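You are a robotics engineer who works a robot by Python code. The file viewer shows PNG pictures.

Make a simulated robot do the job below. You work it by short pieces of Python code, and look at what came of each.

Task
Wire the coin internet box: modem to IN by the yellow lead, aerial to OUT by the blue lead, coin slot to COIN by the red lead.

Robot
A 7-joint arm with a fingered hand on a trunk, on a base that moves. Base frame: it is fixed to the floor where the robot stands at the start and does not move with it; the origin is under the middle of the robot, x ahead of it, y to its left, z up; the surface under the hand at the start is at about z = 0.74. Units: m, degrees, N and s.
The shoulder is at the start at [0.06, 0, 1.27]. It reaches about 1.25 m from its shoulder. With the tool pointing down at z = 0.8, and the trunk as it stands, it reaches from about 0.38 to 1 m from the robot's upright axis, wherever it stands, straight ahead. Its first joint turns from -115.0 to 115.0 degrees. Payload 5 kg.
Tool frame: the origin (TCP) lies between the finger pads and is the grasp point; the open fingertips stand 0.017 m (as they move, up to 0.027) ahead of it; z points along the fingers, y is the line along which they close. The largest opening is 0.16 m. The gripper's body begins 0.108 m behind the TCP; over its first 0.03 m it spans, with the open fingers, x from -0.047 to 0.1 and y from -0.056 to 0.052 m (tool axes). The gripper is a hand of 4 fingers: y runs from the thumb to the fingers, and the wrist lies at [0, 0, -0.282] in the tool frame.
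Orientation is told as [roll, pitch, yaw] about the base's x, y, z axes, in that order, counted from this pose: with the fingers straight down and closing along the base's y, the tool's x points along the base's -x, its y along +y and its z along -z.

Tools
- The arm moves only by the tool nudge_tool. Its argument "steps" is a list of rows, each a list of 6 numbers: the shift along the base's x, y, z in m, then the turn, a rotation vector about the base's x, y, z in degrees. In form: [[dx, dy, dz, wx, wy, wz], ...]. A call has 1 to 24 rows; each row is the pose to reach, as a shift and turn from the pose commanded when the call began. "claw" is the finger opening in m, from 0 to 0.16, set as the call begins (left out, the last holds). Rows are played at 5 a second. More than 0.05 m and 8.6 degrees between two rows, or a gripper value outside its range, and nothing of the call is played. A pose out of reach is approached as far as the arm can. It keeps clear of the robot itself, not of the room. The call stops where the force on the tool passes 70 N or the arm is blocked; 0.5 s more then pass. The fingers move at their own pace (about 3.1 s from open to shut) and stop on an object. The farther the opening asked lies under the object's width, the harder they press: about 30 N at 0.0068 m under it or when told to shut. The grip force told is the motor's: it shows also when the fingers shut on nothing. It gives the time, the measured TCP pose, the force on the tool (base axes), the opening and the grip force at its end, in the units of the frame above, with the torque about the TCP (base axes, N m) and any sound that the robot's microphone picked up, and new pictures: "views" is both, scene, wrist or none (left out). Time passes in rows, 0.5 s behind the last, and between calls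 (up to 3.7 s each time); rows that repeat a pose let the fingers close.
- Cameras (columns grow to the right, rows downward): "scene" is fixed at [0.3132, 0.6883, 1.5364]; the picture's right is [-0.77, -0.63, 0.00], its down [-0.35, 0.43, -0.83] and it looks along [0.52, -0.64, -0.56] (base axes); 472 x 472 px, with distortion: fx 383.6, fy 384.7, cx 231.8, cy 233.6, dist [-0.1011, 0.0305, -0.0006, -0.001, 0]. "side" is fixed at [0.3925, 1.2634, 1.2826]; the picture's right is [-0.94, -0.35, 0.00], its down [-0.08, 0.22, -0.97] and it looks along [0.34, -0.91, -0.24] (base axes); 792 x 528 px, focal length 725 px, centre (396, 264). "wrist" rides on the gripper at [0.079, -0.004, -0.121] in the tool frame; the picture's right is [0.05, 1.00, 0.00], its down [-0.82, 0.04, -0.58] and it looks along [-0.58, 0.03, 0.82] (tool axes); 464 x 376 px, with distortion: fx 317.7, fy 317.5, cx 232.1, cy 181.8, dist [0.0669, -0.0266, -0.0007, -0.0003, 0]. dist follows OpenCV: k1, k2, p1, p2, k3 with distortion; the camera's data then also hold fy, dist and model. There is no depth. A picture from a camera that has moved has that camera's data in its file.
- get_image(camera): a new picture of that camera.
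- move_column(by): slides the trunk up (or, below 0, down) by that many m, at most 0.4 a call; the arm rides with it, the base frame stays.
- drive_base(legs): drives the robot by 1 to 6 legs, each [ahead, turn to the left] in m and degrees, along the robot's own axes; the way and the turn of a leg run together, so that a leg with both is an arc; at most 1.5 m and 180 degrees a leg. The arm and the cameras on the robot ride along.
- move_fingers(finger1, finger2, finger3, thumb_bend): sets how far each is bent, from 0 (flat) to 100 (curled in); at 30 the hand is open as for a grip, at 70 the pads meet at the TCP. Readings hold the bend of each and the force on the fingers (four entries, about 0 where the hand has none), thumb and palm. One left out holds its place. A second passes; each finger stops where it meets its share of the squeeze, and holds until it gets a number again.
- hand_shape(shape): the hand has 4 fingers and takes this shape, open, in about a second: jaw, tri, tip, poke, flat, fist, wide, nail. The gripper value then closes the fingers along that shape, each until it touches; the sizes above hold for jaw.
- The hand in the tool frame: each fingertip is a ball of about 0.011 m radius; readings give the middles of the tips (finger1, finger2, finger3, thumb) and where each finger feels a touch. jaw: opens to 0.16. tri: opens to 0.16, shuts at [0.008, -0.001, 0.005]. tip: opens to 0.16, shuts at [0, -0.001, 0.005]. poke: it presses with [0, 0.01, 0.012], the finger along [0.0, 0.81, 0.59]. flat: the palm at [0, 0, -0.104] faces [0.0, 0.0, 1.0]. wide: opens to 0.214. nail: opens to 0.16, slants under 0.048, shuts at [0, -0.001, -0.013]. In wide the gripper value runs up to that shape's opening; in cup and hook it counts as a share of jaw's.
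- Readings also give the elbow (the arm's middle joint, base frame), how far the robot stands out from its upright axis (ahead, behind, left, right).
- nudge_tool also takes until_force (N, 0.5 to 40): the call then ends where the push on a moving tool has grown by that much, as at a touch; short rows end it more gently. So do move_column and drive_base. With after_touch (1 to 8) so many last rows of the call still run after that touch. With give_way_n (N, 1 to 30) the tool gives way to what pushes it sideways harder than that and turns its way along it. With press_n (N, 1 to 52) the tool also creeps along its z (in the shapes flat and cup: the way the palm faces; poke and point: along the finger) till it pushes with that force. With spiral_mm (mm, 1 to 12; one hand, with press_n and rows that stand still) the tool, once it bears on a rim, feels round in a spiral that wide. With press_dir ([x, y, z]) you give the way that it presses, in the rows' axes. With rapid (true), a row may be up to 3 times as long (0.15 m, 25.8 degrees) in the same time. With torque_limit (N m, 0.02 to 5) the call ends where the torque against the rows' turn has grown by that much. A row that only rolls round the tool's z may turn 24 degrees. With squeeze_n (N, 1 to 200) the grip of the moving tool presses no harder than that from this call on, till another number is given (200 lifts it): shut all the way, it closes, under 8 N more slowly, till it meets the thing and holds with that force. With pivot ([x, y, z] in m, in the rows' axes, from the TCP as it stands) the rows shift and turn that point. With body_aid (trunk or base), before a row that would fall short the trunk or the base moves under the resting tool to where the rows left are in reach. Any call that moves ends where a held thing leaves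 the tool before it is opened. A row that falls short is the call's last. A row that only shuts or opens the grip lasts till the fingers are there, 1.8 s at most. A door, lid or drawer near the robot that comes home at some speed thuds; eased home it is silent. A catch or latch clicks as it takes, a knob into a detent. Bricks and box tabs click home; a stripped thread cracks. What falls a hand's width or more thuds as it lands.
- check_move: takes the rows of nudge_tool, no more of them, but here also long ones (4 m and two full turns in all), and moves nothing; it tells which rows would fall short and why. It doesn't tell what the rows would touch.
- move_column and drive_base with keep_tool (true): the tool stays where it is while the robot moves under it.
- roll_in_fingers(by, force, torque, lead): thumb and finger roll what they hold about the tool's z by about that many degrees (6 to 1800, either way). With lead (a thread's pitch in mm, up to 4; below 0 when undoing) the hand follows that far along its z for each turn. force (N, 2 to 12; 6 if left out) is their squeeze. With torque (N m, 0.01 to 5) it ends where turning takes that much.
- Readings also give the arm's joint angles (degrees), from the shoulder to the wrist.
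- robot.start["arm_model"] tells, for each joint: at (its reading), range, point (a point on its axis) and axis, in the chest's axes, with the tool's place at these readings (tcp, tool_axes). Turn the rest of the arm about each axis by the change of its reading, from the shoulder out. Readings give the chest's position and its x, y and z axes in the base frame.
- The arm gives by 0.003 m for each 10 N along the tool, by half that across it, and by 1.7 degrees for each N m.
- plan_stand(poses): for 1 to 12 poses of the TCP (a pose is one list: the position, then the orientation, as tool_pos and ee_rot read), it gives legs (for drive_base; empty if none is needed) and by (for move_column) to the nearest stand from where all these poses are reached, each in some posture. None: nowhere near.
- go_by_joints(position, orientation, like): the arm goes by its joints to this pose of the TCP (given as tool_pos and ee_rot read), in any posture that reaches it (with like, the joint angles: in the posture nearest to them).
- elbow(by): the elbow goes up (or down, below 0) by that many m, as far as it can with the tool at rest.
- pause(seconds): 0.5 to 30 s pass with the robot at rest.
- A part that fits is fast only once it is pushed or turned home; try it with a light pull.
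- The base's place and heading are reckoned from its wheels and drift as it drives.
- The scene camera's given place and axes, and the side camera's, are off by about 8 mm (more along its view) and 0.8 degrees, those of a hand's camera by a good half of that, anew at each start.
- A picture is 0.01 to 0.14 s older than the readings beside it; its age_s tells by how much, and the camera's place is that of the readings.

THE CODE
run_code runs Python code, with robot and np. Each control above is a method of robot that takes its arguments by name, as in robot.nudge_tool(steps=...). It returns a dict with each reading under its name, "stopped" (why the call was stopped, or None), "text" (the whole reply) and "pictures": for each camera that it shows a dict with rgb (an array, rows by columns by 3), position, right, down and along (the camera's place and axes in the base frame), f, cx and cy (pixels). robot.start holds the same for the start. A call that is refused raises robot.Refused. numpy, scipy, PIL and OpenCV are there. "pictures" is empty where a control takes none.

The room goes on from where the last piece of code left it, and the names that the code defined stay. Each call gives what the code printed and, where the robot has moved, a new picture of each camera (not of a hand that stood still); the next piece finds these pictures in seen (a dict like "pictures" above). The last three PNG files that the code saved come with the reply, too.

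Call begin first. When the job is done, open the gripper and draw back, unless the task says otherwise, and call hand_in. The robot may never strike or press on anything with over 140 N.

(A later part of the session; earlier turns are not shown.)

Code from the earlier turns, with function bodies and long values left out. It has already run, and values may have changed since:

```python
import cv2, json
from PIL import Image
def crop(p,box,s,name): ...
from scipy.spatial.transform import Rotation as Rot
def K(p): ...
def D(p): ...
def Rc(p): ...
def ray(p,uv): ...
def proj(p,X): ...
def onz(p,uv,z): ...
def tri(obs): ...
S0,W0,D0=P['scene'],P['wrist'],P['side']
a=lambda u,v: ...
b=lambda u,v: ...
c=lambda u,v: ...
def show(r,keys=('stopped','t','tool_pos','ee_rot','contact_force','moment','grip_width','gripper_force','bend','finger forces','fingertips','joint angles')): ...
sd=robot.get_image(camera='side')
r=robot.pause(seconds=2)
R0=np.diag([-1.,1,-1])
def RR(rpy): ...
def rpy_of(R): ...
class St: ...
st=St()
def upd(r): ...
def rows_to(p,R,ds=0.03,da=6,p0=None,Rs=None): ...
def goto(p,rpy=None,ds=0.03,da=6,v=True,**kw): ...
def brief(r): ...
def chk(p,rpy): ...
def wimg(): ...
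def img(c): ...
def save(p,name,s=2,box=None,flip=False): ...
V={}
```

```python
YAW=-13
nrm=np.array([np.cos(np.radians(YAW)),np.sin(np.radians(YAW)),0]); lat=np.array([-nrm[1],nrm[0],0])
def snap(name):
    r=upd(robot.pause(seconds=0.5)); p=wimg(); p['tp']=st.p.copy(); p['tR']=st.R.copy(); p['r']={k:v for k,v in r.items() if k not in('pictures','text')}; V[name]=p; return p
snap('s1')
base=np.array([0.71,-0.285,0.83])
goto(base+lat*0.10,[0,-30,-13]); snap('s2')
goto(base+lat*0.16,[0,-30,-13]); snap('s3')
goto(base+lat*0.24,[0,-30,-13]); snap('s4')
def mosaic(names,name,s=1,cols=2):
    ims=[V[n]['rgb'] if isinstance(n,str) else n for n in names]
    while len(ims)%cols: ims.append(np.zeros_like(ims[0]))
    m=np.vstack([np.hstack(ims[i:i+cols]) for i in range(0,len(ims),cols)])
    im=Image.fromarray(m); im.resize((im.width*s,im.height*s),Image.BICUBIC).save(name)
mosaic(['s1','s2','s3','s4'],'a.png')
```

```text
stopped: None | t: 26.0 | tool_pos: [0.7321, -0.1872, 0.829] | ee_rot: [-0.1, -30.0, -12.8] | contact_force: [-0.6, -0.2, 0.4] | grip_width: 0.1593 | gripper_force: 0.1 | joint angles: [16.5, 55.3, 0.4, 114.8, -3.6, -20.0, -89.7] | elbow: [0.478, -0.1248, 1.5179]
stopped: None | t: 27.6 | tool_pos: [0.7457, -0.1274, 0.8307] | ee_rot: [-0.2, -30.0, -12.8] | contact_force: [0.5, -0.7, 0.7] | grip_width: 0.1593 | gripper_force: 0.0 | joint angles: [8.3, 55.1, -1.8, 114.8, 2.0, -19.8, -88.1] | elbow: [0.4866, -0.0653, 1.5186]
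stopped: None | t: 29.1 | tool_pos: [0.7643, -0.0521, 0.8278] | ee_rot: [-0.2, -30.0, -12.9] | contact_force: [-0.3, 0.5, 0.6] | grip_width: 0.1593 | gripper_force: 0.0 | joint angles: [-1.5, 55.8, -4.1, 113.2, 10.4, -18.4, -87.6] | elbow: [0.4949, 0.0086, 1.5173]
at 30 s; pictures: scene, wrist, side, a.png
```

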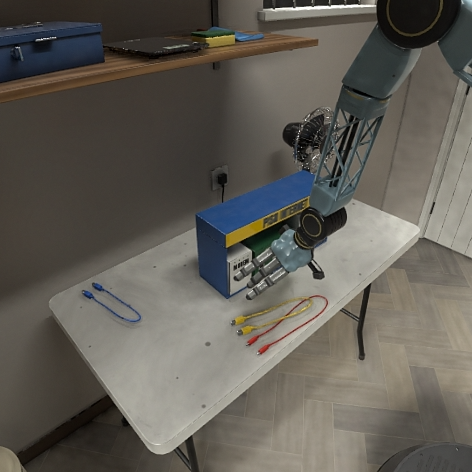

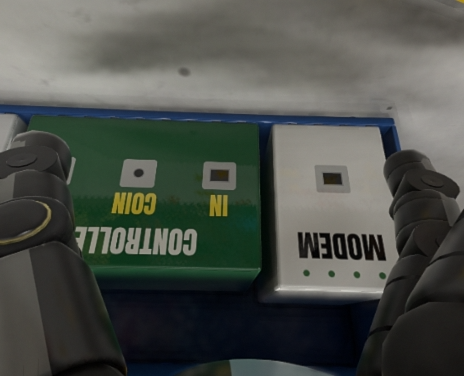

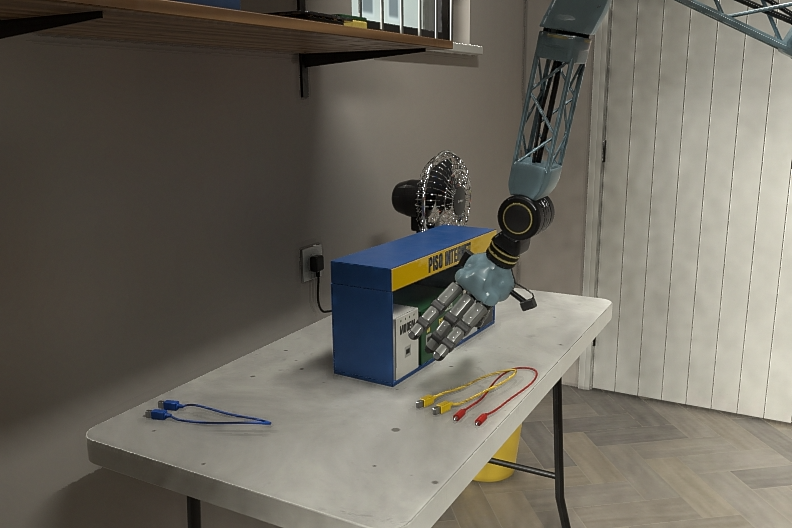

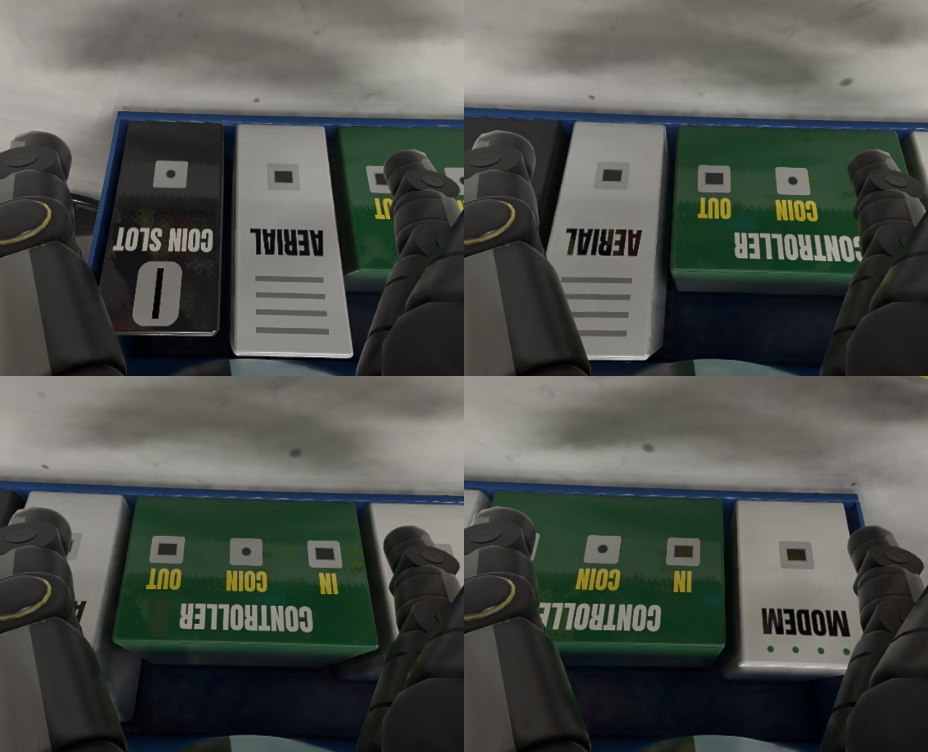

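```python
ctr=np.array([0.8146,-0.1392,0.80])
goto(ctr-nrm*0.13+[0,0,0.05]+lat*0.06,[0,-30,-13],v=False)
goto(ctr-nrm*0.12+[0,0,0.05]+lat*0.06,[0,-30,-40]); snap('s5')
goto(ctr-nrm*0.12+[0,0,0.05]-lat*0.08,[0,-30,15]); snap('s6')
goto(ctr-nrm*0.10+[0,0,0.10],[0,-10,-13]); snap('s7')
goto(ctr-nrm*0.07+[0,0,0.02],[0,-52,-13]); snap('s8')
goto(ctr-nrm*0.11+[0,0,0.07],[25,-35,-25]); snap('s9')
goto(ctr-nrm*0.11+[0,0,0.07],[-25,-35,0]); snap('s10')
goto(ctr-nrm*0.12+[0,0,0.09],[0,-30,-13])
mosaic(['s5','s6','s7','s8','s9','s10'],'a.png')
```

```text
stopped: None | t: 32.0 | tool_pos: [0.7125, -0.0556, 0.8503] | ee_rot: [0.7, -29.5, -40.3] | contact_force: [-0.4, 0.5, -0.2] | grip_width: 0.1593 | gripper_force: 0.0 | joint angles: [-17.7, 53.8, -16.5, 117.6, 40.4, -13.4, -80.9] | elbow: [0.4679, 0.119, 1.5311]
stopped: None | t: 34.9 | tool_pos: [0.6807, -0.1901, 0.8514] | ee_rot: [-0.5, -29.9, 15.1] | contact_force: [0.3, 0.6, 0.7] | grip_width: 0.1593 | gripper_force: 0.0 | joint angles: [35.8, 52.8, 12.4, 119.2, -38.8, -17.1, -95.5] | elbow: [0.4078, -0.2405, 1.5372]
stopped: None | t: 37.0 | tool_pos: [0.7166, -0.1183, 0.8997] | ee_rot: [-0.1, -10.2, -12.7] | contact_force: [1.0, -0.7, -1.0] | grip_width: 0.1593 | gripper_force: 0.0 | joint angles: [13.4, 46.7, 4.3, 109.7, -14.6, 14.0, -74.2] | elbow: [0.4413, -0.0844, 1.5807]
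stopped: None | t: 39.3 | tool_pos: [0.7455, -0.1218, 0.82] | ee_rot: [0.4, -51.7, -13.6] | contact_force: [0.1, -0.5, 0.0] | grip_width: 0.1593 | gripper_force: 0.1 | joint angles: [-2.9, 64.4, -12.1, 120.7, 1.6, -55.2, -75.5] | elbow: [0.527, 0.014, 1.4492]
stopped: None | t: 41.2 | tool_pos: [0.708, -0.1148, 0.8705] | ee_rot: [24.9, -35.3, -25.1] | contact_force: [0.3, 0.7, -0.8] | grip_width: 0.1593 | gripper_force: 0.1 | joint angles: [17.1, 53.0, -2.0, 124.1, -35.2, -40.5, -54.8] | elbow: [0.4648, -0.1244, 1.5367]
stopped: None | t: 43.5 | tool_pos: [0.7051, -0.1134, 0.87] | ee_rot: [-24.6, -35.0, -0.1] | contact_force: [0.4, -0.5, 0.8] | grip_width: 0.1593 | gripper_force: 0.0 | joint angles: [-29.8, 60.3, -32.6, 123.2, 15.0, -25.0, -78.3] | elbow: [0.4633, 0.2037, 1.4854]
stopped: None | t: 45.3 | tool_pos: [0.6988, -0.1131, 0.8916] | ee_rot: [-0.2, -29.9, -12.5] | contact_force: [0.4, -0.3, -0.1] | grip_width: 0.1593 | gripper_force: 0.1 | joint angles: [-3.5, 47.7, -14.5, 124.3, -16.4, -21.5, -64.0] | elbow: [0.457, 0.0142, 1.5781]
at 45 s; pictures: scene, wrist, side, a.png
```

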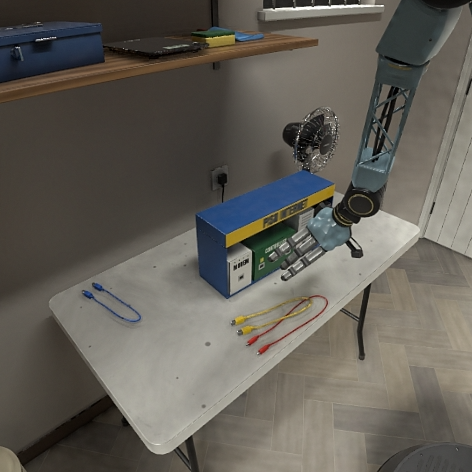

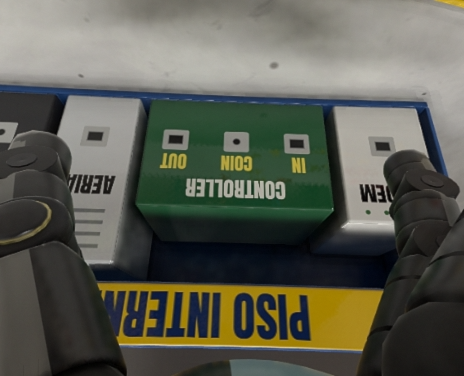

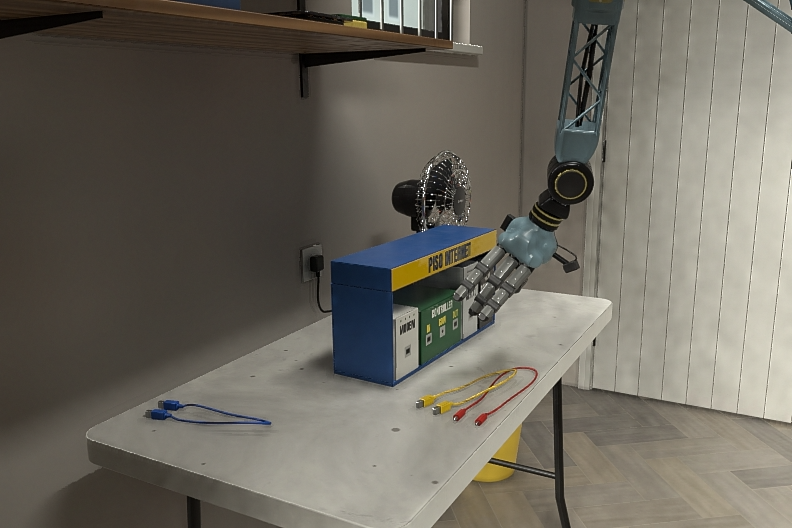

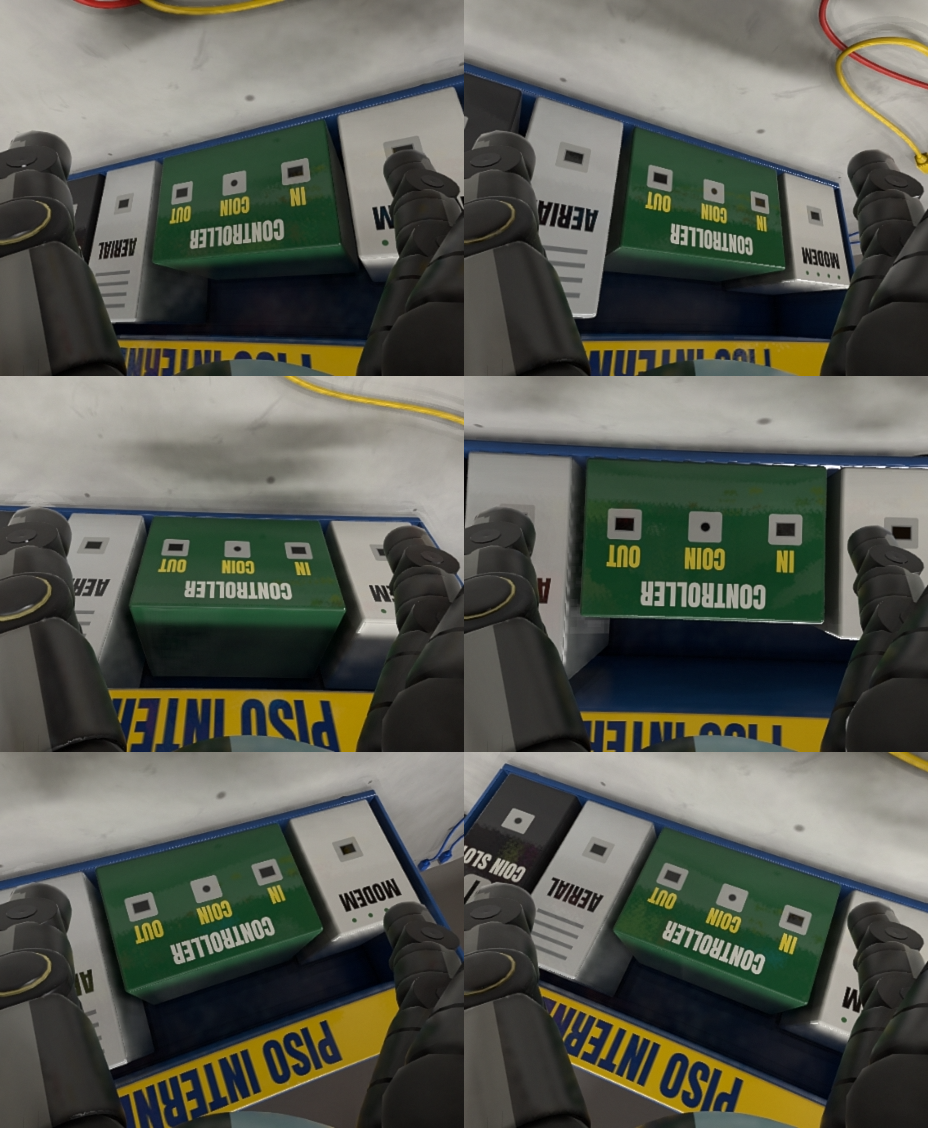

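```python
from scipy.optimize import least_squares
from scipy import ndimage as ndi
def blob(p,uv,rad=12):
    g=p['rgb'].astype(float).mean(2); u,v=int(round(uv[0])),int(round(uv[1]))
    sub=g[v-rad:v+rad+1,u-rad:u+rad+1]; up=cv2.resize(sub,None,fx=6,fy=6,interpolation=cv2.INTER_CUBIC)
    c0=(rad*6+3,rad*6+3); lo=np.median(sub[rad-1:rad+2,rad-1:rad+2]); 
    lab,_=ndi.label(up<lo+25); m=lab==lab[c0]
    ring=ndi.binary_dilation(m,iterations=16)&~ndi.binary_dilation(m,iterations=10); hi=np.median(up[ring])
    lab,_=ndi.label(up<(lo+hi)/2); m=ndi.binary_fill_holes(lab==lab[c0])
    cy,cx=ndi.center_of_mass(m)
    return np.array([u-rad+(cx+.5)/6-.5,v-rad+(cy+.5)/6-.5]),m.sum()/36
raw={'s1':{'slot':(170,174),'aerial':(283,177)},
's2':{'aerial':(611-464,175),'out':(714-464,178),'coin':(793-464,181)},
's3':{'out':(167,549-376),'coin':(246,551-376),'in':(324,554-376)},
's4':{'coin':(138,173),'in':(219,176),'modem':(332,178)},
's5':{'aerial':(124,203),'out':(182,192),'coin':(234,183),'in':(295,171)},
's6':{'aerial':(573-464,156),'out':(660-464,178),'coin':(714-464,191),'in':(760-464,202),'modem':(815-464,216)},
's7':{'aerial':(93,545-376),'out':(175,547-376),'coin':(237,549-376),'in':(298,550-376)},
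's8':{'out':(624-464,524-376),'coin':(705-464,527-376),'in':(785-464,529-376)},
's9':{'out':(141,906-752),'coin':(206,888-752),'in':(267,871-752),'modem':(347,849-752)},
's10':{'slot':(518-464,820-752),'aerial':(598-464,849-752),'out':(672-464,876-752),'coin':(731-464,897-752),'in':(794-464,919-752)}}
OBS=[]
for vn,d in raw.items():
    for k,uv in d.items():
        c_,ar=blob(V[vn],uv,14); OBS.append((vn,k,c_)); 
        if np.linalg.norm(c_-uv)>1.5: print('chk',vn,k,c_,uv,ar)
for vn in ['s1','s5','s9']:
    p=V[vn]; print(p['tR'].T@(p['position']-p['tp']), (Rc(p)@p['tR']).ravel())
CP0=np.mean([V[v]['tR'].T@(V[v]['position']-V[v]['tp']) for v in raw],0)
CR0=Rot.from_matrix([Rc(V[v])@V[v]['tR'] for v in raw]).mean().as_matrix()
def cam(p,x=None):
    x=HE if x is None else x
    q=dict(p); Rm=Rot.from_rotvec(x[3:6]).as_matrix()@Rc(p)
    Rt=Rc(p).T@CR0
    q['position']=p['position']+Rt@x[:3]; q['right'],q['down'],q['along']=Rm; return q
names=['modem','in','coin','out','aerial','slot']
X0=np.array([tri([(V[v],uv) for v,k,uv in OBS if k==n])[0] for n in names]); print(X0)
def res(x):
    X=x[6:].reshape(-1,3); o=[]
    for v,k,uv in OBS: o+=list((proj(cam(V[v],x[:6]),X[names.index(k)])[0]-uv)/0.4)
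    return np.r_[o,x[:3]/0.003,x[3:6]/0.008]
s=least_squares(res,np.r_[np.zeros(6),X0.ravel()]); HE=s.x[:6]; SO=dict(zip(names,s.x[6:].reshape(-1,3)))
print(HE,np.degrees(HE[3:]),np.sqrt(np.mean(s.fun[:-6]**2))*0.4, np.sqrt(np.mean(res(np.r_[np.zeros(6),X0.ravel()])[:-6]**2))*.4)
print(np.sqrt(np.diag(np.linalg.inv(s.jac.T@s.jac)))[:9])
for k,v in SO.items(): print(k,v)
XX=np.array(list(SO.values())); pf=np.polyfit(XX[:,1],XX[:,0],1); print(np.degrees(np.arctan(pf[0])),XX[:,0]-np.polyval(pf,XX[:,1]))
```

```text
[ 0.0772 -0.0044 -0.1193] [ 0.0505  0.9987  0.0017 -0.8162  0.0423 -0.5763 -0.5756  0.0277  0.8172]
[ 0.0784 -0.0033 -0.1187] [ 0.0509  0.9987  0.0012 -0.8154  0.0422 -0.5774 -0.5767  0.0284  0.8164]
[ 0.0798 -0.0052 -0.1208] [ 0.0526  0.9986  0.0022 -0.8154  0.0442 -0.5773 -0.5766  0.0286  0.8165]
[[ 0.8527  0.0021  0.7929]
 [ 0.8298 -0.0779  0.7967]
 [ 0.8197 -0.1327  0.7964]
 [ 0.8068 -0.1871  0.7976]
 [ 0.7942 -0.2608  0.7962]
 [ 0.7795 -0.3441  0.7974]]
[ 0.0098 -0.0008 -0.0103  0.0129 -0.0118 -0.0024] [ 0.738  -0.6742 -0.1353] 0.5697535890820881 1.9669501236125329
[0.0005 0.0006 0.0005 0.0015 0.0018 0.0013 0.0011 0.0005 0.0006]
modem [0.8456 0.0077 0.7982]
in [ 0.8293 -0.0721  0.7982]
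coin [ 0.8179 -0.129   0.7983]
out [ 0.807  -0.1861  0.7981]
aerial [ 0.7919 -0.2598  0.7985]
slot [ 0.7755 -0.3425  0.799 ]
11.29740124869791 [ 0.0001 -0.0002 -0.0002  0.0003 -0.0001  0.    ]
at 45 s; pictures: none, as the robot has not moved
```

```python
print(CP0)
for v in raw: 
    p=V[v]; print(v,(p['tR'].T@(p['position']-p['tp'])-CP0)*1000, Rot.from_matrix(CR0.T@Rc(p)@p['tR']).as_rotvec(degrees=True))
def viaTool(p):
    q=dict(p); q['position']=p['tp']+p['tR']@CP0; q['right'],q['down'],q['along']=CR0@p['tR'].T; return q
def fit(mode,ff=False):
    def res(x):
        X=x[7:].reshape(-1,3); o=[]
        for v,k,uv in OBS:
            q=cam(V[v] if mode==0 else viaTool(V[v]),x[:6]); q['f']=q['f']*(1+x[6]); q['fy']=q['fy']*(1+x[6])
            o+=list((proj(q,X[names.index(k)])[0]-uv)/0.4)
        return np.r_[o,x[:3]/0.006,x[3:6]/0.01,x[6]/(0.02 if ff else 1e-6)]
    s=least_squares(res,np.r_[np.zeros(7),X0.ravel()]); print(mode,ff,s.x[:7],np.sqrt(np.mean(s.fun[:-7]**2))*0.4,s.x[10:13]); return s
for m in (0,1):
    for ff in (False,True): s_=fit(m,ff)
r=upd(robot.nudge_tool(steps=[[0]*6]*14,claw=0.03)); p=snap('f1')
def overlay(p,pts,name,s=4,box=(120,100,360,260),rad=None,lines=None,flip=False):
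    im=cv2.resize(p['rgb'][box[1]:box[3],box[0]:box[2]],None,fx=s,fy=s,interpolation=cv2.INTER_CUBIC)
    im=(255*(im/255.)**0.7).astype(np.uint8)
    f=lambda uv:(int(round((uv[0]-box[0]+.5)*s-.5)),int(round((uv[1]-box[1]+.5)*s-.5)))
    for uv,col,rd in pts: cv2.circle(im,f(uv),int(rd*s),col,1)
    for a_,b_,col in (lines or []): cv2.line(im,f(a_),f(b_),col,1)
    if flip: im=im[::-1,::-1]
    Image.fromarray(im).save(name)
pts=[]
for q,col in ((p,(255,0,0)),(cam(p),(0,255,0))):
    for i in (1,3):
        X=p['tp']+p['tR']@np.array(p['r']['fingertips'][i]); pts.append((proj(q,X)[0],col,0.011*317/((X-q['position'])@q['along'])))
overlay(p,pts,'a.png')
```

```text
[ 0.0784 -0.0044 -0.1197]
s1 [-1.2044  0.067   0.4868] [-0.055  -0.0381 -0.0403]
s2 [ 0.3864  0.3799 -0.4514] [-0.025   0.0373 -0.0444]
s3 [-0.0967  0.2661  0.4051] [-0.0097  0.0421 -0.0463]
s4 [-0.4354 -0.0722 -0.4381] [ 0.0021 -0.0477 -0.0439]
s5 [0.0266 1.1442 1.0867] [-0.0221  0.0382 -0.0173]
s6 [ 1.3019 -1.1358 -0.0357] [0.0404 0.0813 0.0987]
s7 [ 0.5643 -0.3188 -0.9405] [0.1093 0.1    0.0587]
s8 [-0.5078  0.303   0.998 ] [-0.0555 -0.157  -0.0742]
s9 [ 1.3402 -0.795  -1.0369] [-0.0811  0.034   0.08  ]
s10 [-1.3751  0.1617 -0.074 ] [ 0.0967 -0.09    0.0291]
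0 False [ 0.01   -0.0009 -0.0104  0.0132 -0.0121 -0.0024 -0.    ] 0.5684713015222822 [ 0.8293 -0.0721  0.7982]
0 True [ 0.0071 -0.0009 -0.006   0.0136 -0.0128 -0.0024 -0.0216] 0.5568182664216569 [ 0.8291 -0.072   0.7981]
1 False [ 0.0094 -0.0029 -0.0133  0.0086 -0.0146 -0.0016 -0.    ] 0.5374979982469159 [ 0.8276 -0.0731  0.7998]
1 True [ 0.0065 -0.0029 -0.0089  0.0091 -0.0153 -0.0016 -0.0214] 0.5269998195423797 [ 0.8274 -0.073   0.7997]
at 51 s; pictures: scene, wrist, side, a.png
```

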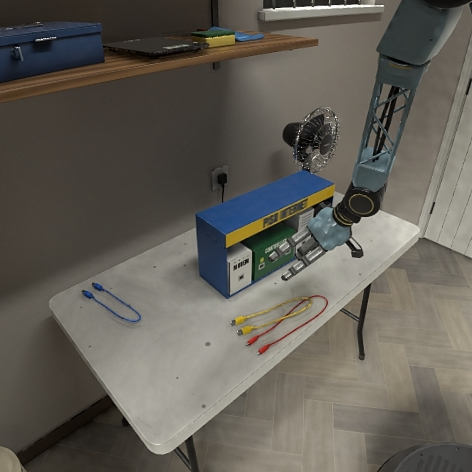

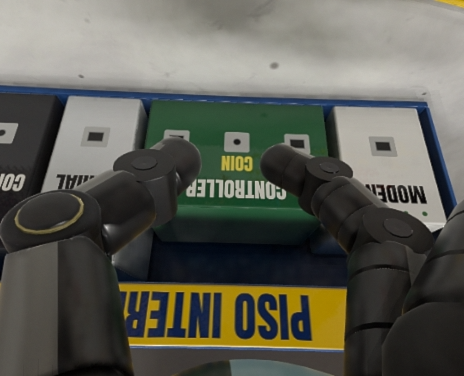

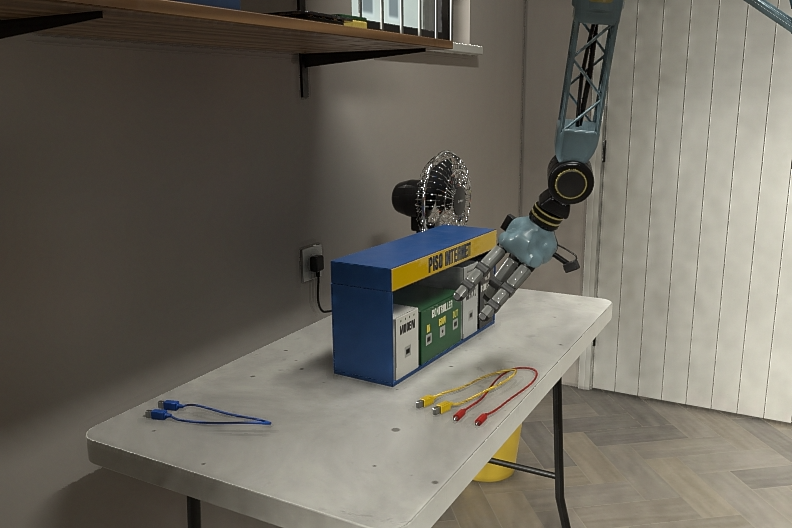

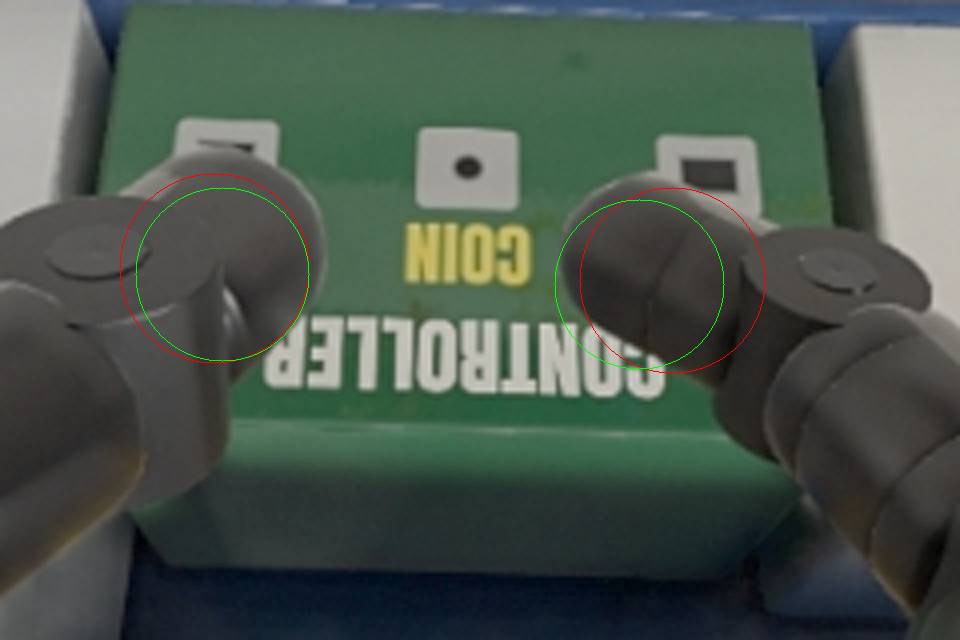

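```python
r=upd(robot.nudge_tool(steps=[[0]*6],claw=0.10))
goto([0.68,0.0,0.90],[0,-10,0],v=False)
goto([0.72,0.09,0.82],[0,10,0]); snap('p1')
goto([0.735,0.06,0.80],[0,-10,55]); snap('p2')
save(V['p1'],'a.png',2); save(V['p2'],'b.png',2)
```

```text
stopped: None | t: 55.8 | tool_pos: [0.7232, 0.0899, 0.8218] | ee_rot: [0.2, 10.1, -0.1] | contact_force: [-0.8, -0.4, -0.6] | grip_width: 0.1002 | gripper_force: 0.0 | joint angles: [4.1, 61.7, 16.0, 90.5, -19.9, 40.8, -68.6] | elbow: [0.5171, -0.0198, 1.4696]
stopped: None | t: 58.7 | tool_pos: [0.7335, 0.0618, 0.8001] | ee_rot: [-0.1, -9.8, 55.3] | contact_force: [0.0, -0.2, -0.9] | grip_width: 0.1002 | gripper_force: 0.1 | joint angles: [16.9, 61.9, 24.5, 101.7, -44.6, 18.7, -108.4] | elbow: [0.5056, -0.117, 1.4703]
at 59 s; pictures: scene, wrist, side, a.png, b.png
```

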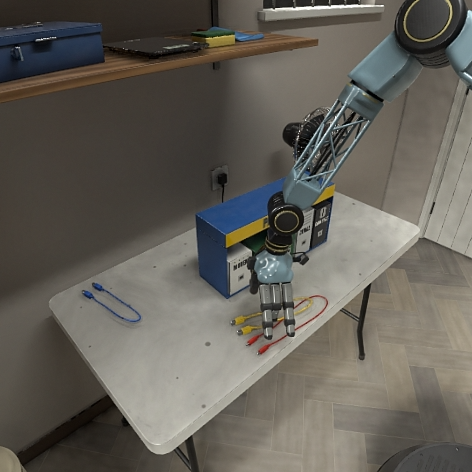

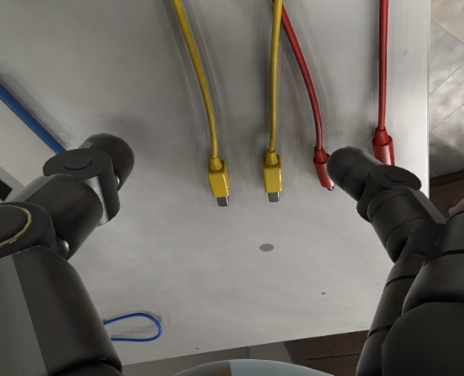

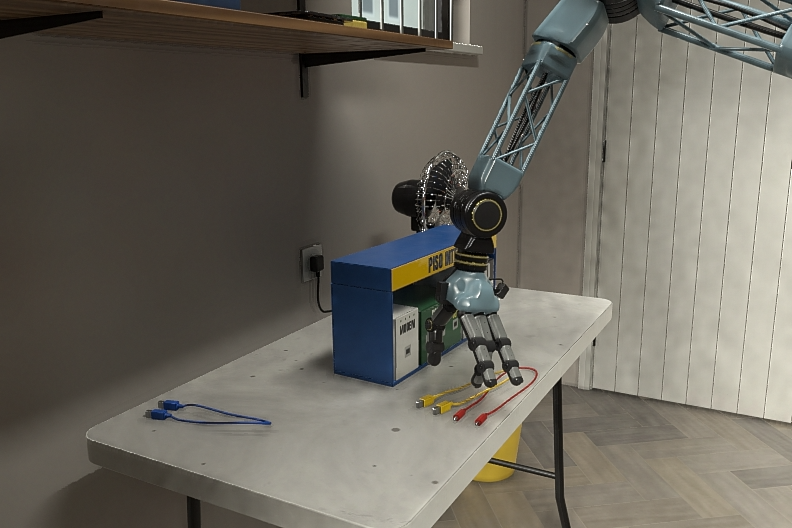

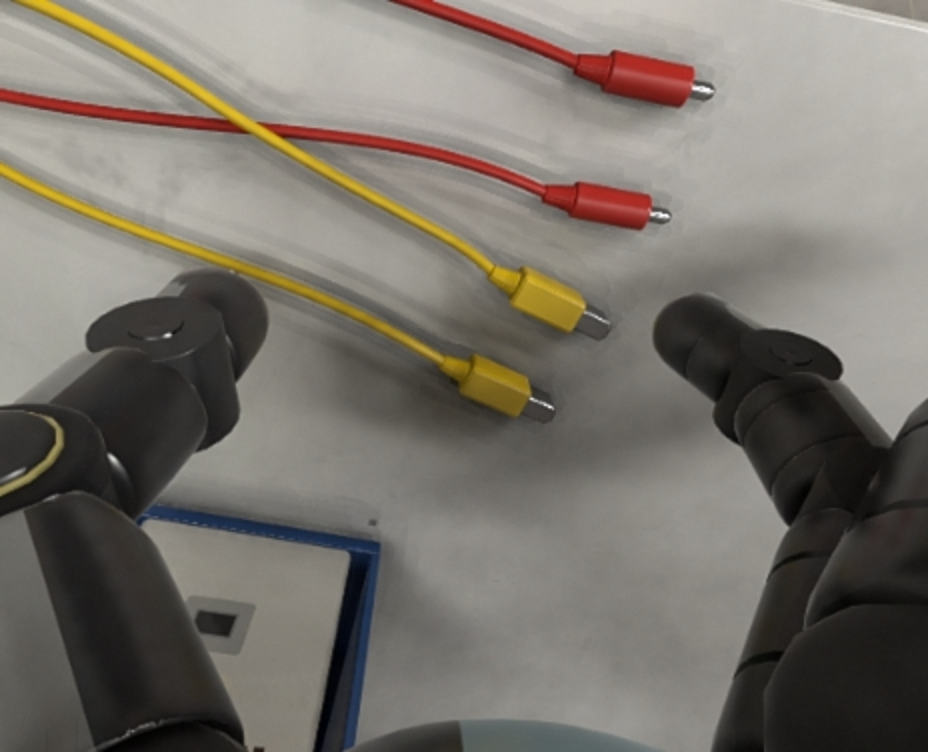

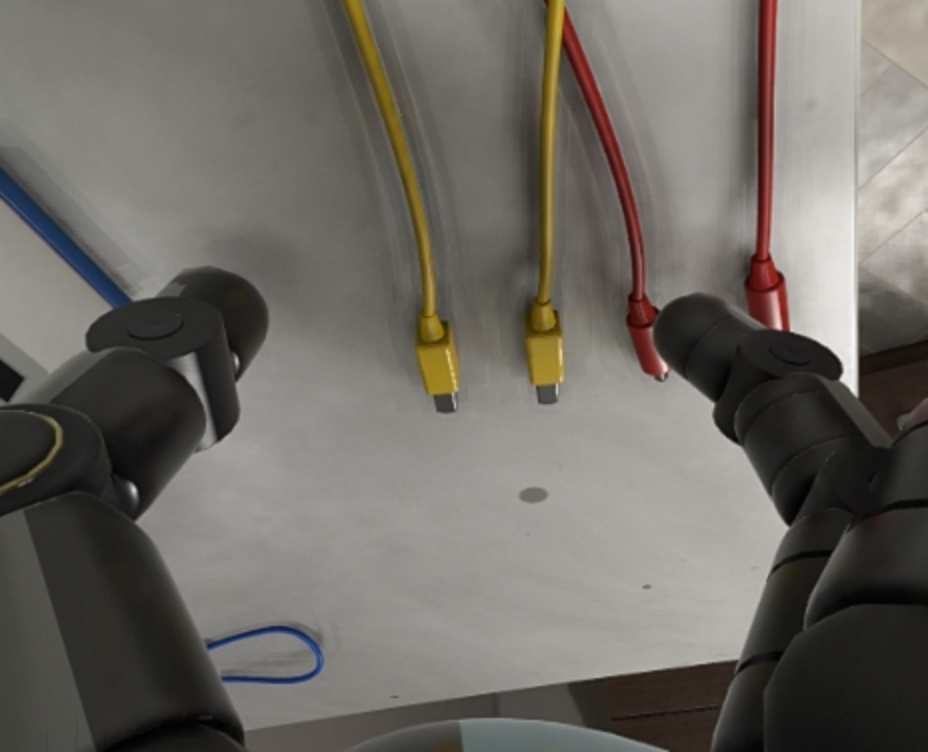

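```python
save(V['p1'],'a.png',8,(210,120,320,220),flip=True); save(V['p2'],'b.png',8,(195,135,305,220),flip=True)
goto([0.71,0.09,0.83],[0,-15,10],v=False)
goto([0.725,0.10,0.785],[0,-32,-22]); snap('p3'); save(V['p3'],'c.png',5,(140,60,340,220),flip=True)
```

```text
stopped: None | t: 63.4 | tool_pos: [0.725, 0.0989, 0.7857] | ee_rot: [-0.2, -32.0, -21.8] | contact_force: [-0.7, -0.2, -0.7] | grip_width: 0.1002 | gripper_force: 0.0 | joint angles: [-36.6, 64.3, -23.1, 113.2, 13.9, -16.7, -52.1] | elbow: [0.4446, 0.2666, 1.4479]
at 64 s; pictures: scene, wrist, side, a.png, b.png, c.png
```

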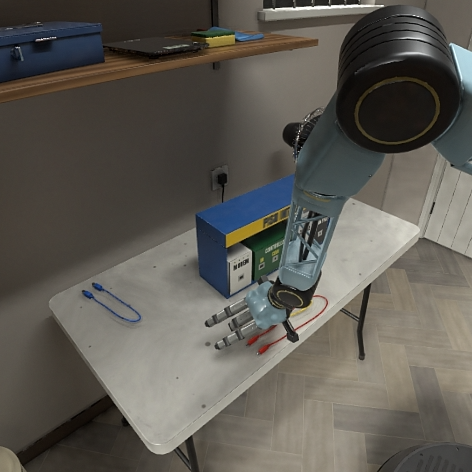

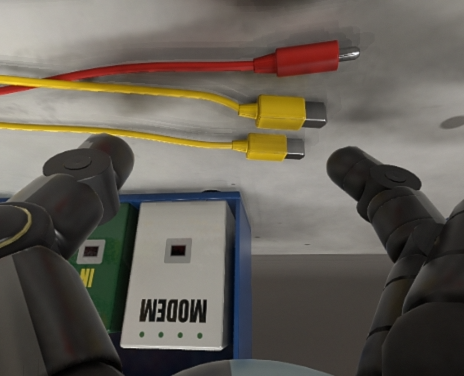

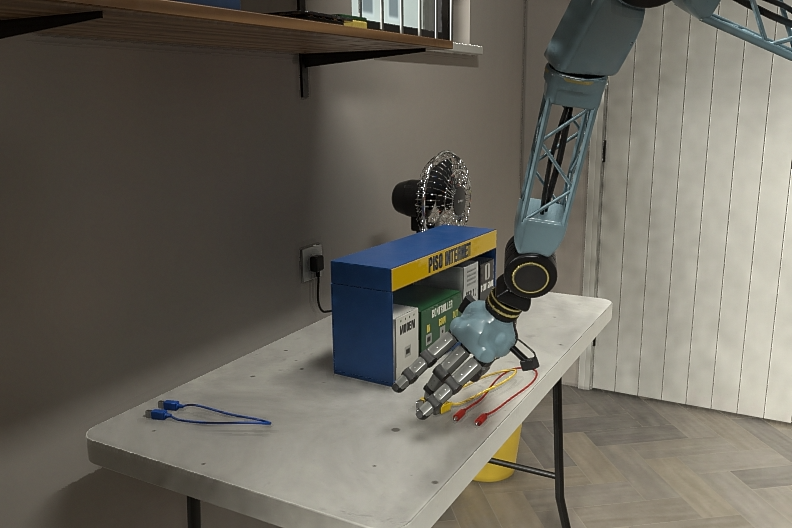

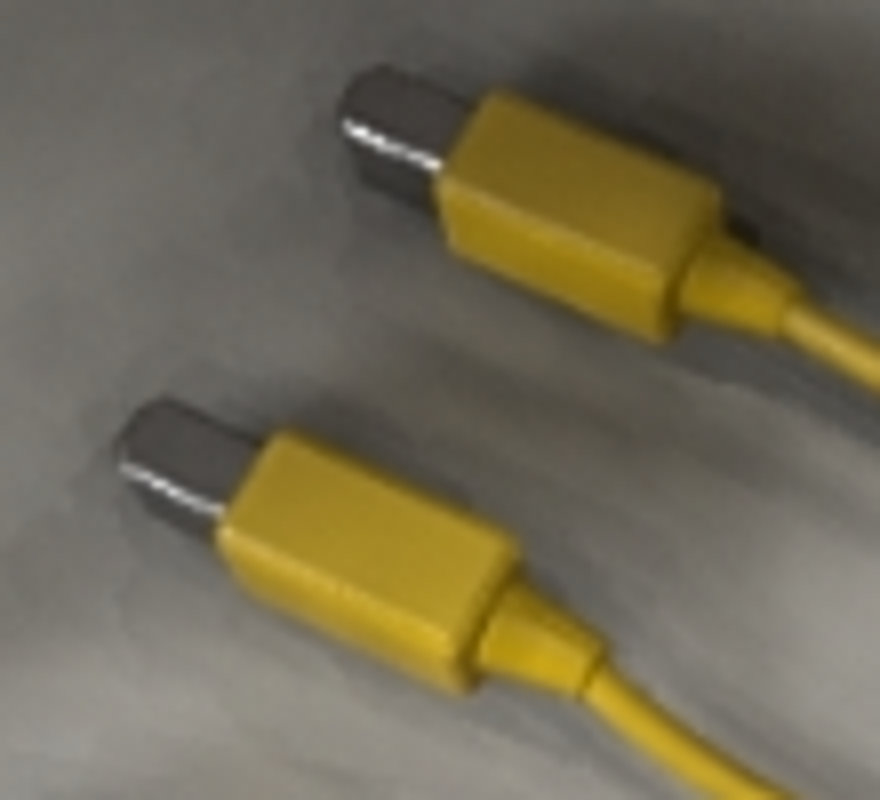

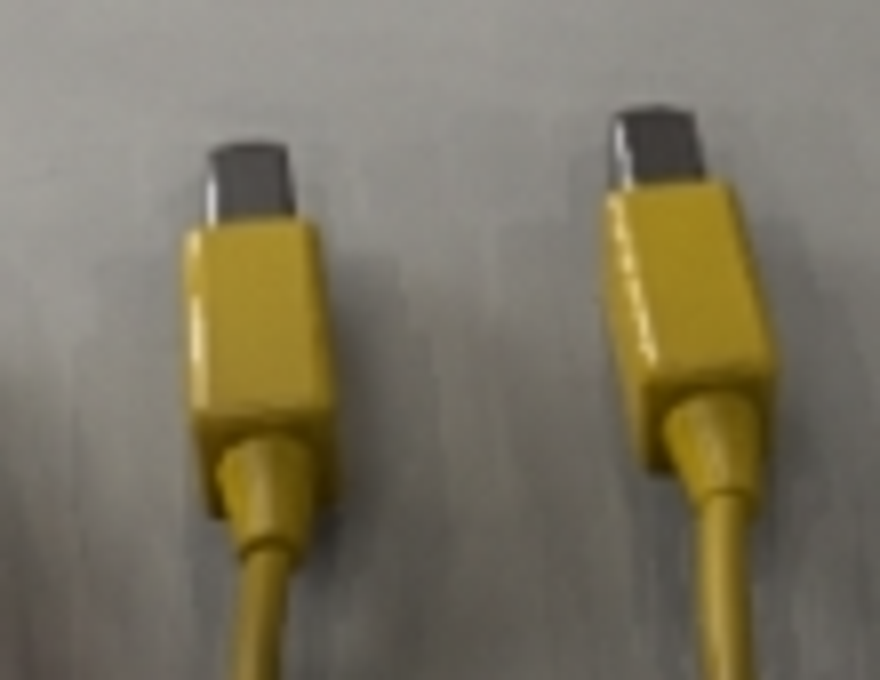

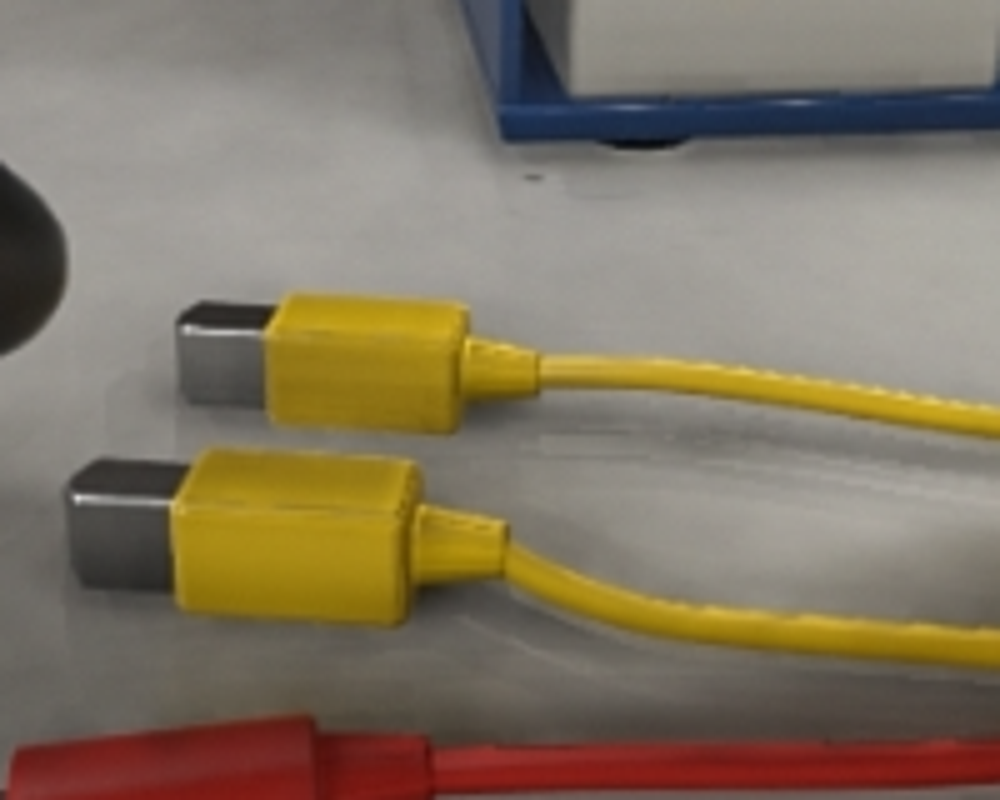

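```python
def unflip(box,s): return lambda u,v:(box[2]-(u+.5)/s-.5,box[3]-(v+.5)/s-.5)
def camavg(p):
    q=viaTool(p); q['position']=(q['position']+p['position'])/2
    q['right'],q['down'],q['along']=Rot.from_matrix([Rc(q),Rc(p)]).mean().as_matrix(); return q
def res(x):
    X=x[6:].reshape(-1,3); o=[]
    for v,k,uv in OBS: o+=list((proj(cam(camavg(V[v]),x[:6]),X[names.index(k)])[0]-uv)/0.4)
    return np.r_[o,x[:3]/0.006,x[3:6]/0.01]
s=least_squares(res,np.r_[np.zeros(6),X0.ravel()]); HE=s.x[:6]; SO=dict(zip(names,s.x[6:].reshape(-1,3))); print(HE,np.sqrt(np.mean(s.fun[:-6]**2))*0.4,SO)
def C(v): return cam(camavg(V[v] if isinstance(v,str) else v))
f1=unflip((210,120,320,220),8); f2=unflip((195,135,305,220),8); f3=unflip((140,60,340,220),5)
# corner code: (front1/rear0, left+1/right-1, top+1/bottom-1)
ob2=[('p1',(1,-1,1),f1(280,428)),('p1',(1,1,1),f1(213,535)),('p1',(0,1,1),f1(455,648)),('p1',(0,-1,1),f1(524,545)),('p1',(0,1,-1),f1(462,697)),('p1',(1,1,-1),f1(236,590)),
('p2',(1,1,1),f2(185,228)),('p2',(1,-1,1),f2(318,220)),('p2',(0,1,1),f2(192,418)),('p2',(0,-1,1),f2(333,410)),('p2',(0,1,-1),f2(207,520)),('p2',(0,-1,-1),f2(338,510)),
('p3',(1,1,1),f3(170,505)),('p3',(0,1,1),f3(405,515)),('p3',(0,-1,1),f3(420,458)),('p3',(1,-1,1),f3(203,447)),('p3',(1,1,-1),f3(178,612)),('p3',(0,1,-1),f3(405,628))]
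ob1=[('p1',(1,-1,1),f1(492,88)),('p1',(1,1,1),f1(437,178)),('p1',(0,1,1),f1(662,278)),('p1',(0,-1,1),f1(722,188)),('p1',(0,1,-1),f1(660,345)),('p1',(1,1,-1),f1(450,248)),
('p2',(1,1,1),f2(607,190)),('p2',(1,-1,1),f2(730,182)),('p2',(0,1,1),f2(645,375)),('p2',(0,-1,1),f2(778,365)),('p2',(0,1,-1),f2(645,475)),
('p3',(1,1,1),f3(265,330)),('p3',(0,1,1),f3(458,340)),('p3',(0,-1,1),f3(470,303)),('p3',(1,-1,1),f3(288,292)),('p3',(1,1,-1),f3(270,425)),('p3',(0,1,-1),f3(458,436))]
def fitbox(ob,x0):
    vs=sorted(set(o[0] for o in ob))
    def res(x):
        R=Rot.from_euler('xyz',x[3:6],degrees=True).as_matrix(); o=[]
        for v,cd,uv in ob:
            j=9+2*vs.index(v)
            o+=list(proj(C(v),x[:3]+R@(np.array([cd[0]-.5,cd[1]/2,cd[2]/2])*x[6:9]))[0]+x[j:j+2]-uv)
        return np.r_[o,x[9:]*0.5]
    s=least_squares(res,np.r_[x0,np.zeros(2*len(vs))],x_scale='jac'); print(s.x,np.sqrt(np.mean(s.fun**2))); return s.x
Y2=fitbox(ob2,[0.73,0.09,0.75,0,0,60,.024,.013,.016]); Y1=fitbox(ob1,[0.77,0.08,0.75,0,0,60,.024,.013,.016])
def inplane(p,uv,P0,n):
    o,d=ray(p,uv); return o+d*((P0-o)@n)/(d@n)
R2=Rot.from_euler('xyz',Y2[3:6],degrees=True).as_matrix()
for uv in [(65,495),(80,590),(172,500),(176,592),(505,548),(505,578),(505,522)]: print(R2.T@(inplane(C('p3'),f3(*uv),Y2[:3]+R2[:,1]*0.004,R2[:,1])-Y2[:3]))
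for uv in [(207,150),(290,145),(205,225),(297,218)]: print(R2.T@(inplane(C('p2'),f2(*uv),Y2[:3]+R2[:,2]*0.0055,R2[:,2])-Y2[:3]))
YAW=-11.3
nrm=np.array([np.cos(np.radians(YAW)),np.sin(np.radians(YAW)),0]); lat=np.array([-nrm[1],nrm[0],0]); up=np.array([0,0,1.])
def rect(p,c0,e1,e2,w,h,ppm=10000):
    us=np.arange(-w/2,w/2,1/ppm); vs=np.arange(h/2,-h/2,-1/ppm); U,Vv=np.meshgrid(us,vs)
    X=c0+U.reshape(-1,1)*e1+Vv.reshape(-1,1)*e2; uv=proj(p,X).reshape(len(vs),len(us),2).astype(np.float32)
    return cv2.remap(p['rgb'],uv[...,0],uv[...,1],cv2.INTER_CUBIC)
ims=[rect(C(v),SO[k],-lat,up,0.03,0.03) for v,k in [('s4','modem'),('s4','in'),('s8','in'),('s8','out'),('s1','aerial'),('s8','coin')]]
mosaic(ims,'a.png',1,3)
```

```text
[ 0.0097 -0.0019 -0.0119  0.0109 -0.0133 -0.002 ] 0.521632914501434 {'modem': array([0.8451, 0.0074, 0.7988]), 'in': array([ 0.8284, -0.0726,  0.799 ]), 'coin': array([ 0.817 , -0.1296,  0.7991]), 'out': array([ 0.8059, -0.1867,  0.7991]), 'aerial': array([ 0.7906, -0.2602,  0.7995]), 'slot': array([ 0.7738, -0.3427,  0.8   ])}
[ 0.7378  0.1221  0.7474  2.1387  0.4007 66.2572  0.0249  0.0119  0.0135  0.6665  0.1039 -0.2577 -0.775  -0.0074  0.5724] 0.32448565296479226
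[ 0.7741  0.1058  0.7474  1.6148  0.3478 65.7087  0.0248  0.0116  0.0137  0.5964  0.4508 -0.0124 -0.7197 -0.2703  0.488 ] 0.29559177164232875
[0.0247 0.004  0.0061]
[ 0.0239  0.004  -0.0057]
[0.013  0.004  0.0063]
[ 0.0132  0.004  -0.0053]
[-0.023   0.004   0.0028]
[-0.0231  0.004  -0.0009]
[-0.023  0.004  0.006]
[0.0239 0.0036 0.0055]
[ 0.0239 -0.0044  0.0055]
[0.013  0.0041 0.0055]
[ 0.0132 -0.0045  0.0055]
at 64 s; pictures: a.png
```

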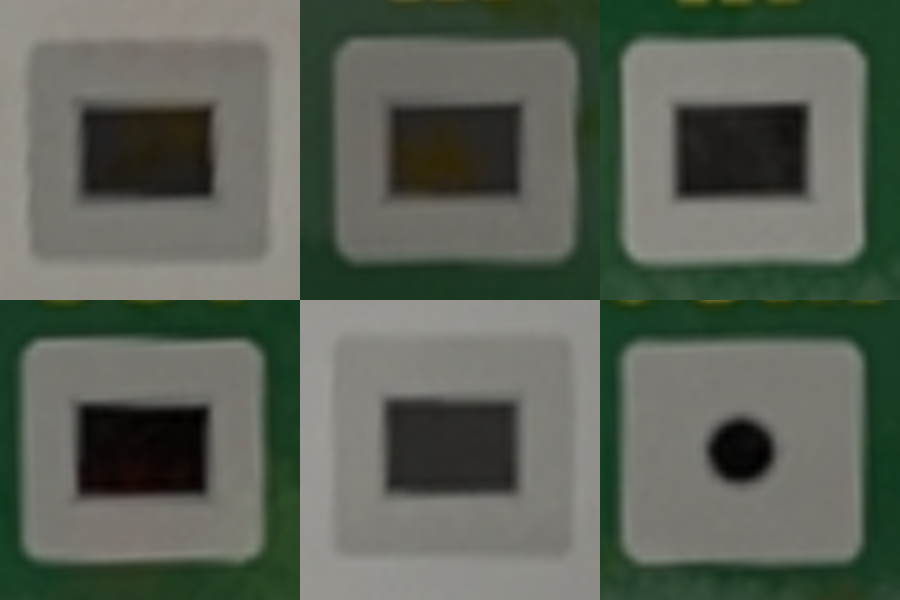

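```python
goto([0.70,0.15,0.90],[0,-15,0],v=False)
goto([0.55,0.38,1.20],[0,-15,20],v=False)
print(chk([0.50,0.50,1.30],[0,-15,-30]))
goto([0.50,0.48,1.30],[0,15,-50],claw=0.014)
upd(robot.nudge_tool(steps=[[0]*6]*8)); show(st.r)
p=snap('h1'); sc=img('scene'); sd=img('side')
def around(p,X,w,h,s,name,flip=False,g=0.6):
    u,v=proj(p,X)[0]; box=(int(u-w/2),int(v-h/2),int(u+w/2),int(v+h/2))
    im=Image.fromarray((255*(p['rgb']/255.)**g).astype(np.uint8)).crop(box); im=im.resize((im.width*s,im.height*s),Image.BICUBIC)
    (im.rotate(180) if flip else im).save(name); return box
around(sc,st.p-st.R[:,2]*0.03,220,200,4,'a.png'); around(sd,st.p-st.R[:,2]*0.05,220,200,4,'b.png'); around(C(p),st.p,200,140,5,'c.png')
```

```text
every row is in reach
fingertips at the last pose, as now bent (base frame): [[0.532, 0.624, 1.307], [0.53, 0.551, 1.295], [0.582, 0.595, 1.324], [0.468, 0.446, 1.298]]
stopped: None | t: 71.8 | tool_pos: [0.498, 0.4793, 1.3022] | ee_rot: [0.0, 15.2, -49.8] | contact_force: [-0.7, -0.4, -0.1] | grip_width: 0.0147 | gripper_force: 0.0 | joint angles: [-43.7, 19.6, -3.4, 95.0, 17.9, 66.4, -7.0] | elbow: [0.2136, 0.1418, 1.726]
stopped: None | t: 73.5 | tool_pos: [0.4979, 0.4794, 1.3021] | ee_rot: [-0.2, 15.2, -50.0] | contact_force: [-1.4, 0.5, -0.4] | moment: [0.0, 0.02, 0.0] | grip_width: 0.0147 | gripper_force: 0.1 | bend: [2.0, 67.0, 1.0, 67.0] | finger forces: [0.0, 0.0, 0.0, 0.0, 0.0, 0.1] | fingertips: [[0.03, 0.1243, -0.0145], [0.0003, 0.0171, 0.0054], [-0.0302, 0.1248, -0.0159], [0.0002, -0.02, 0.0047]] | joint angles: [-43.8, 19.6, -3.4, 95.0, 17.8, 66.4, -6.9]
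at 74 s; pictures: scene, wrist, side, a.png, b.png, c.png
```

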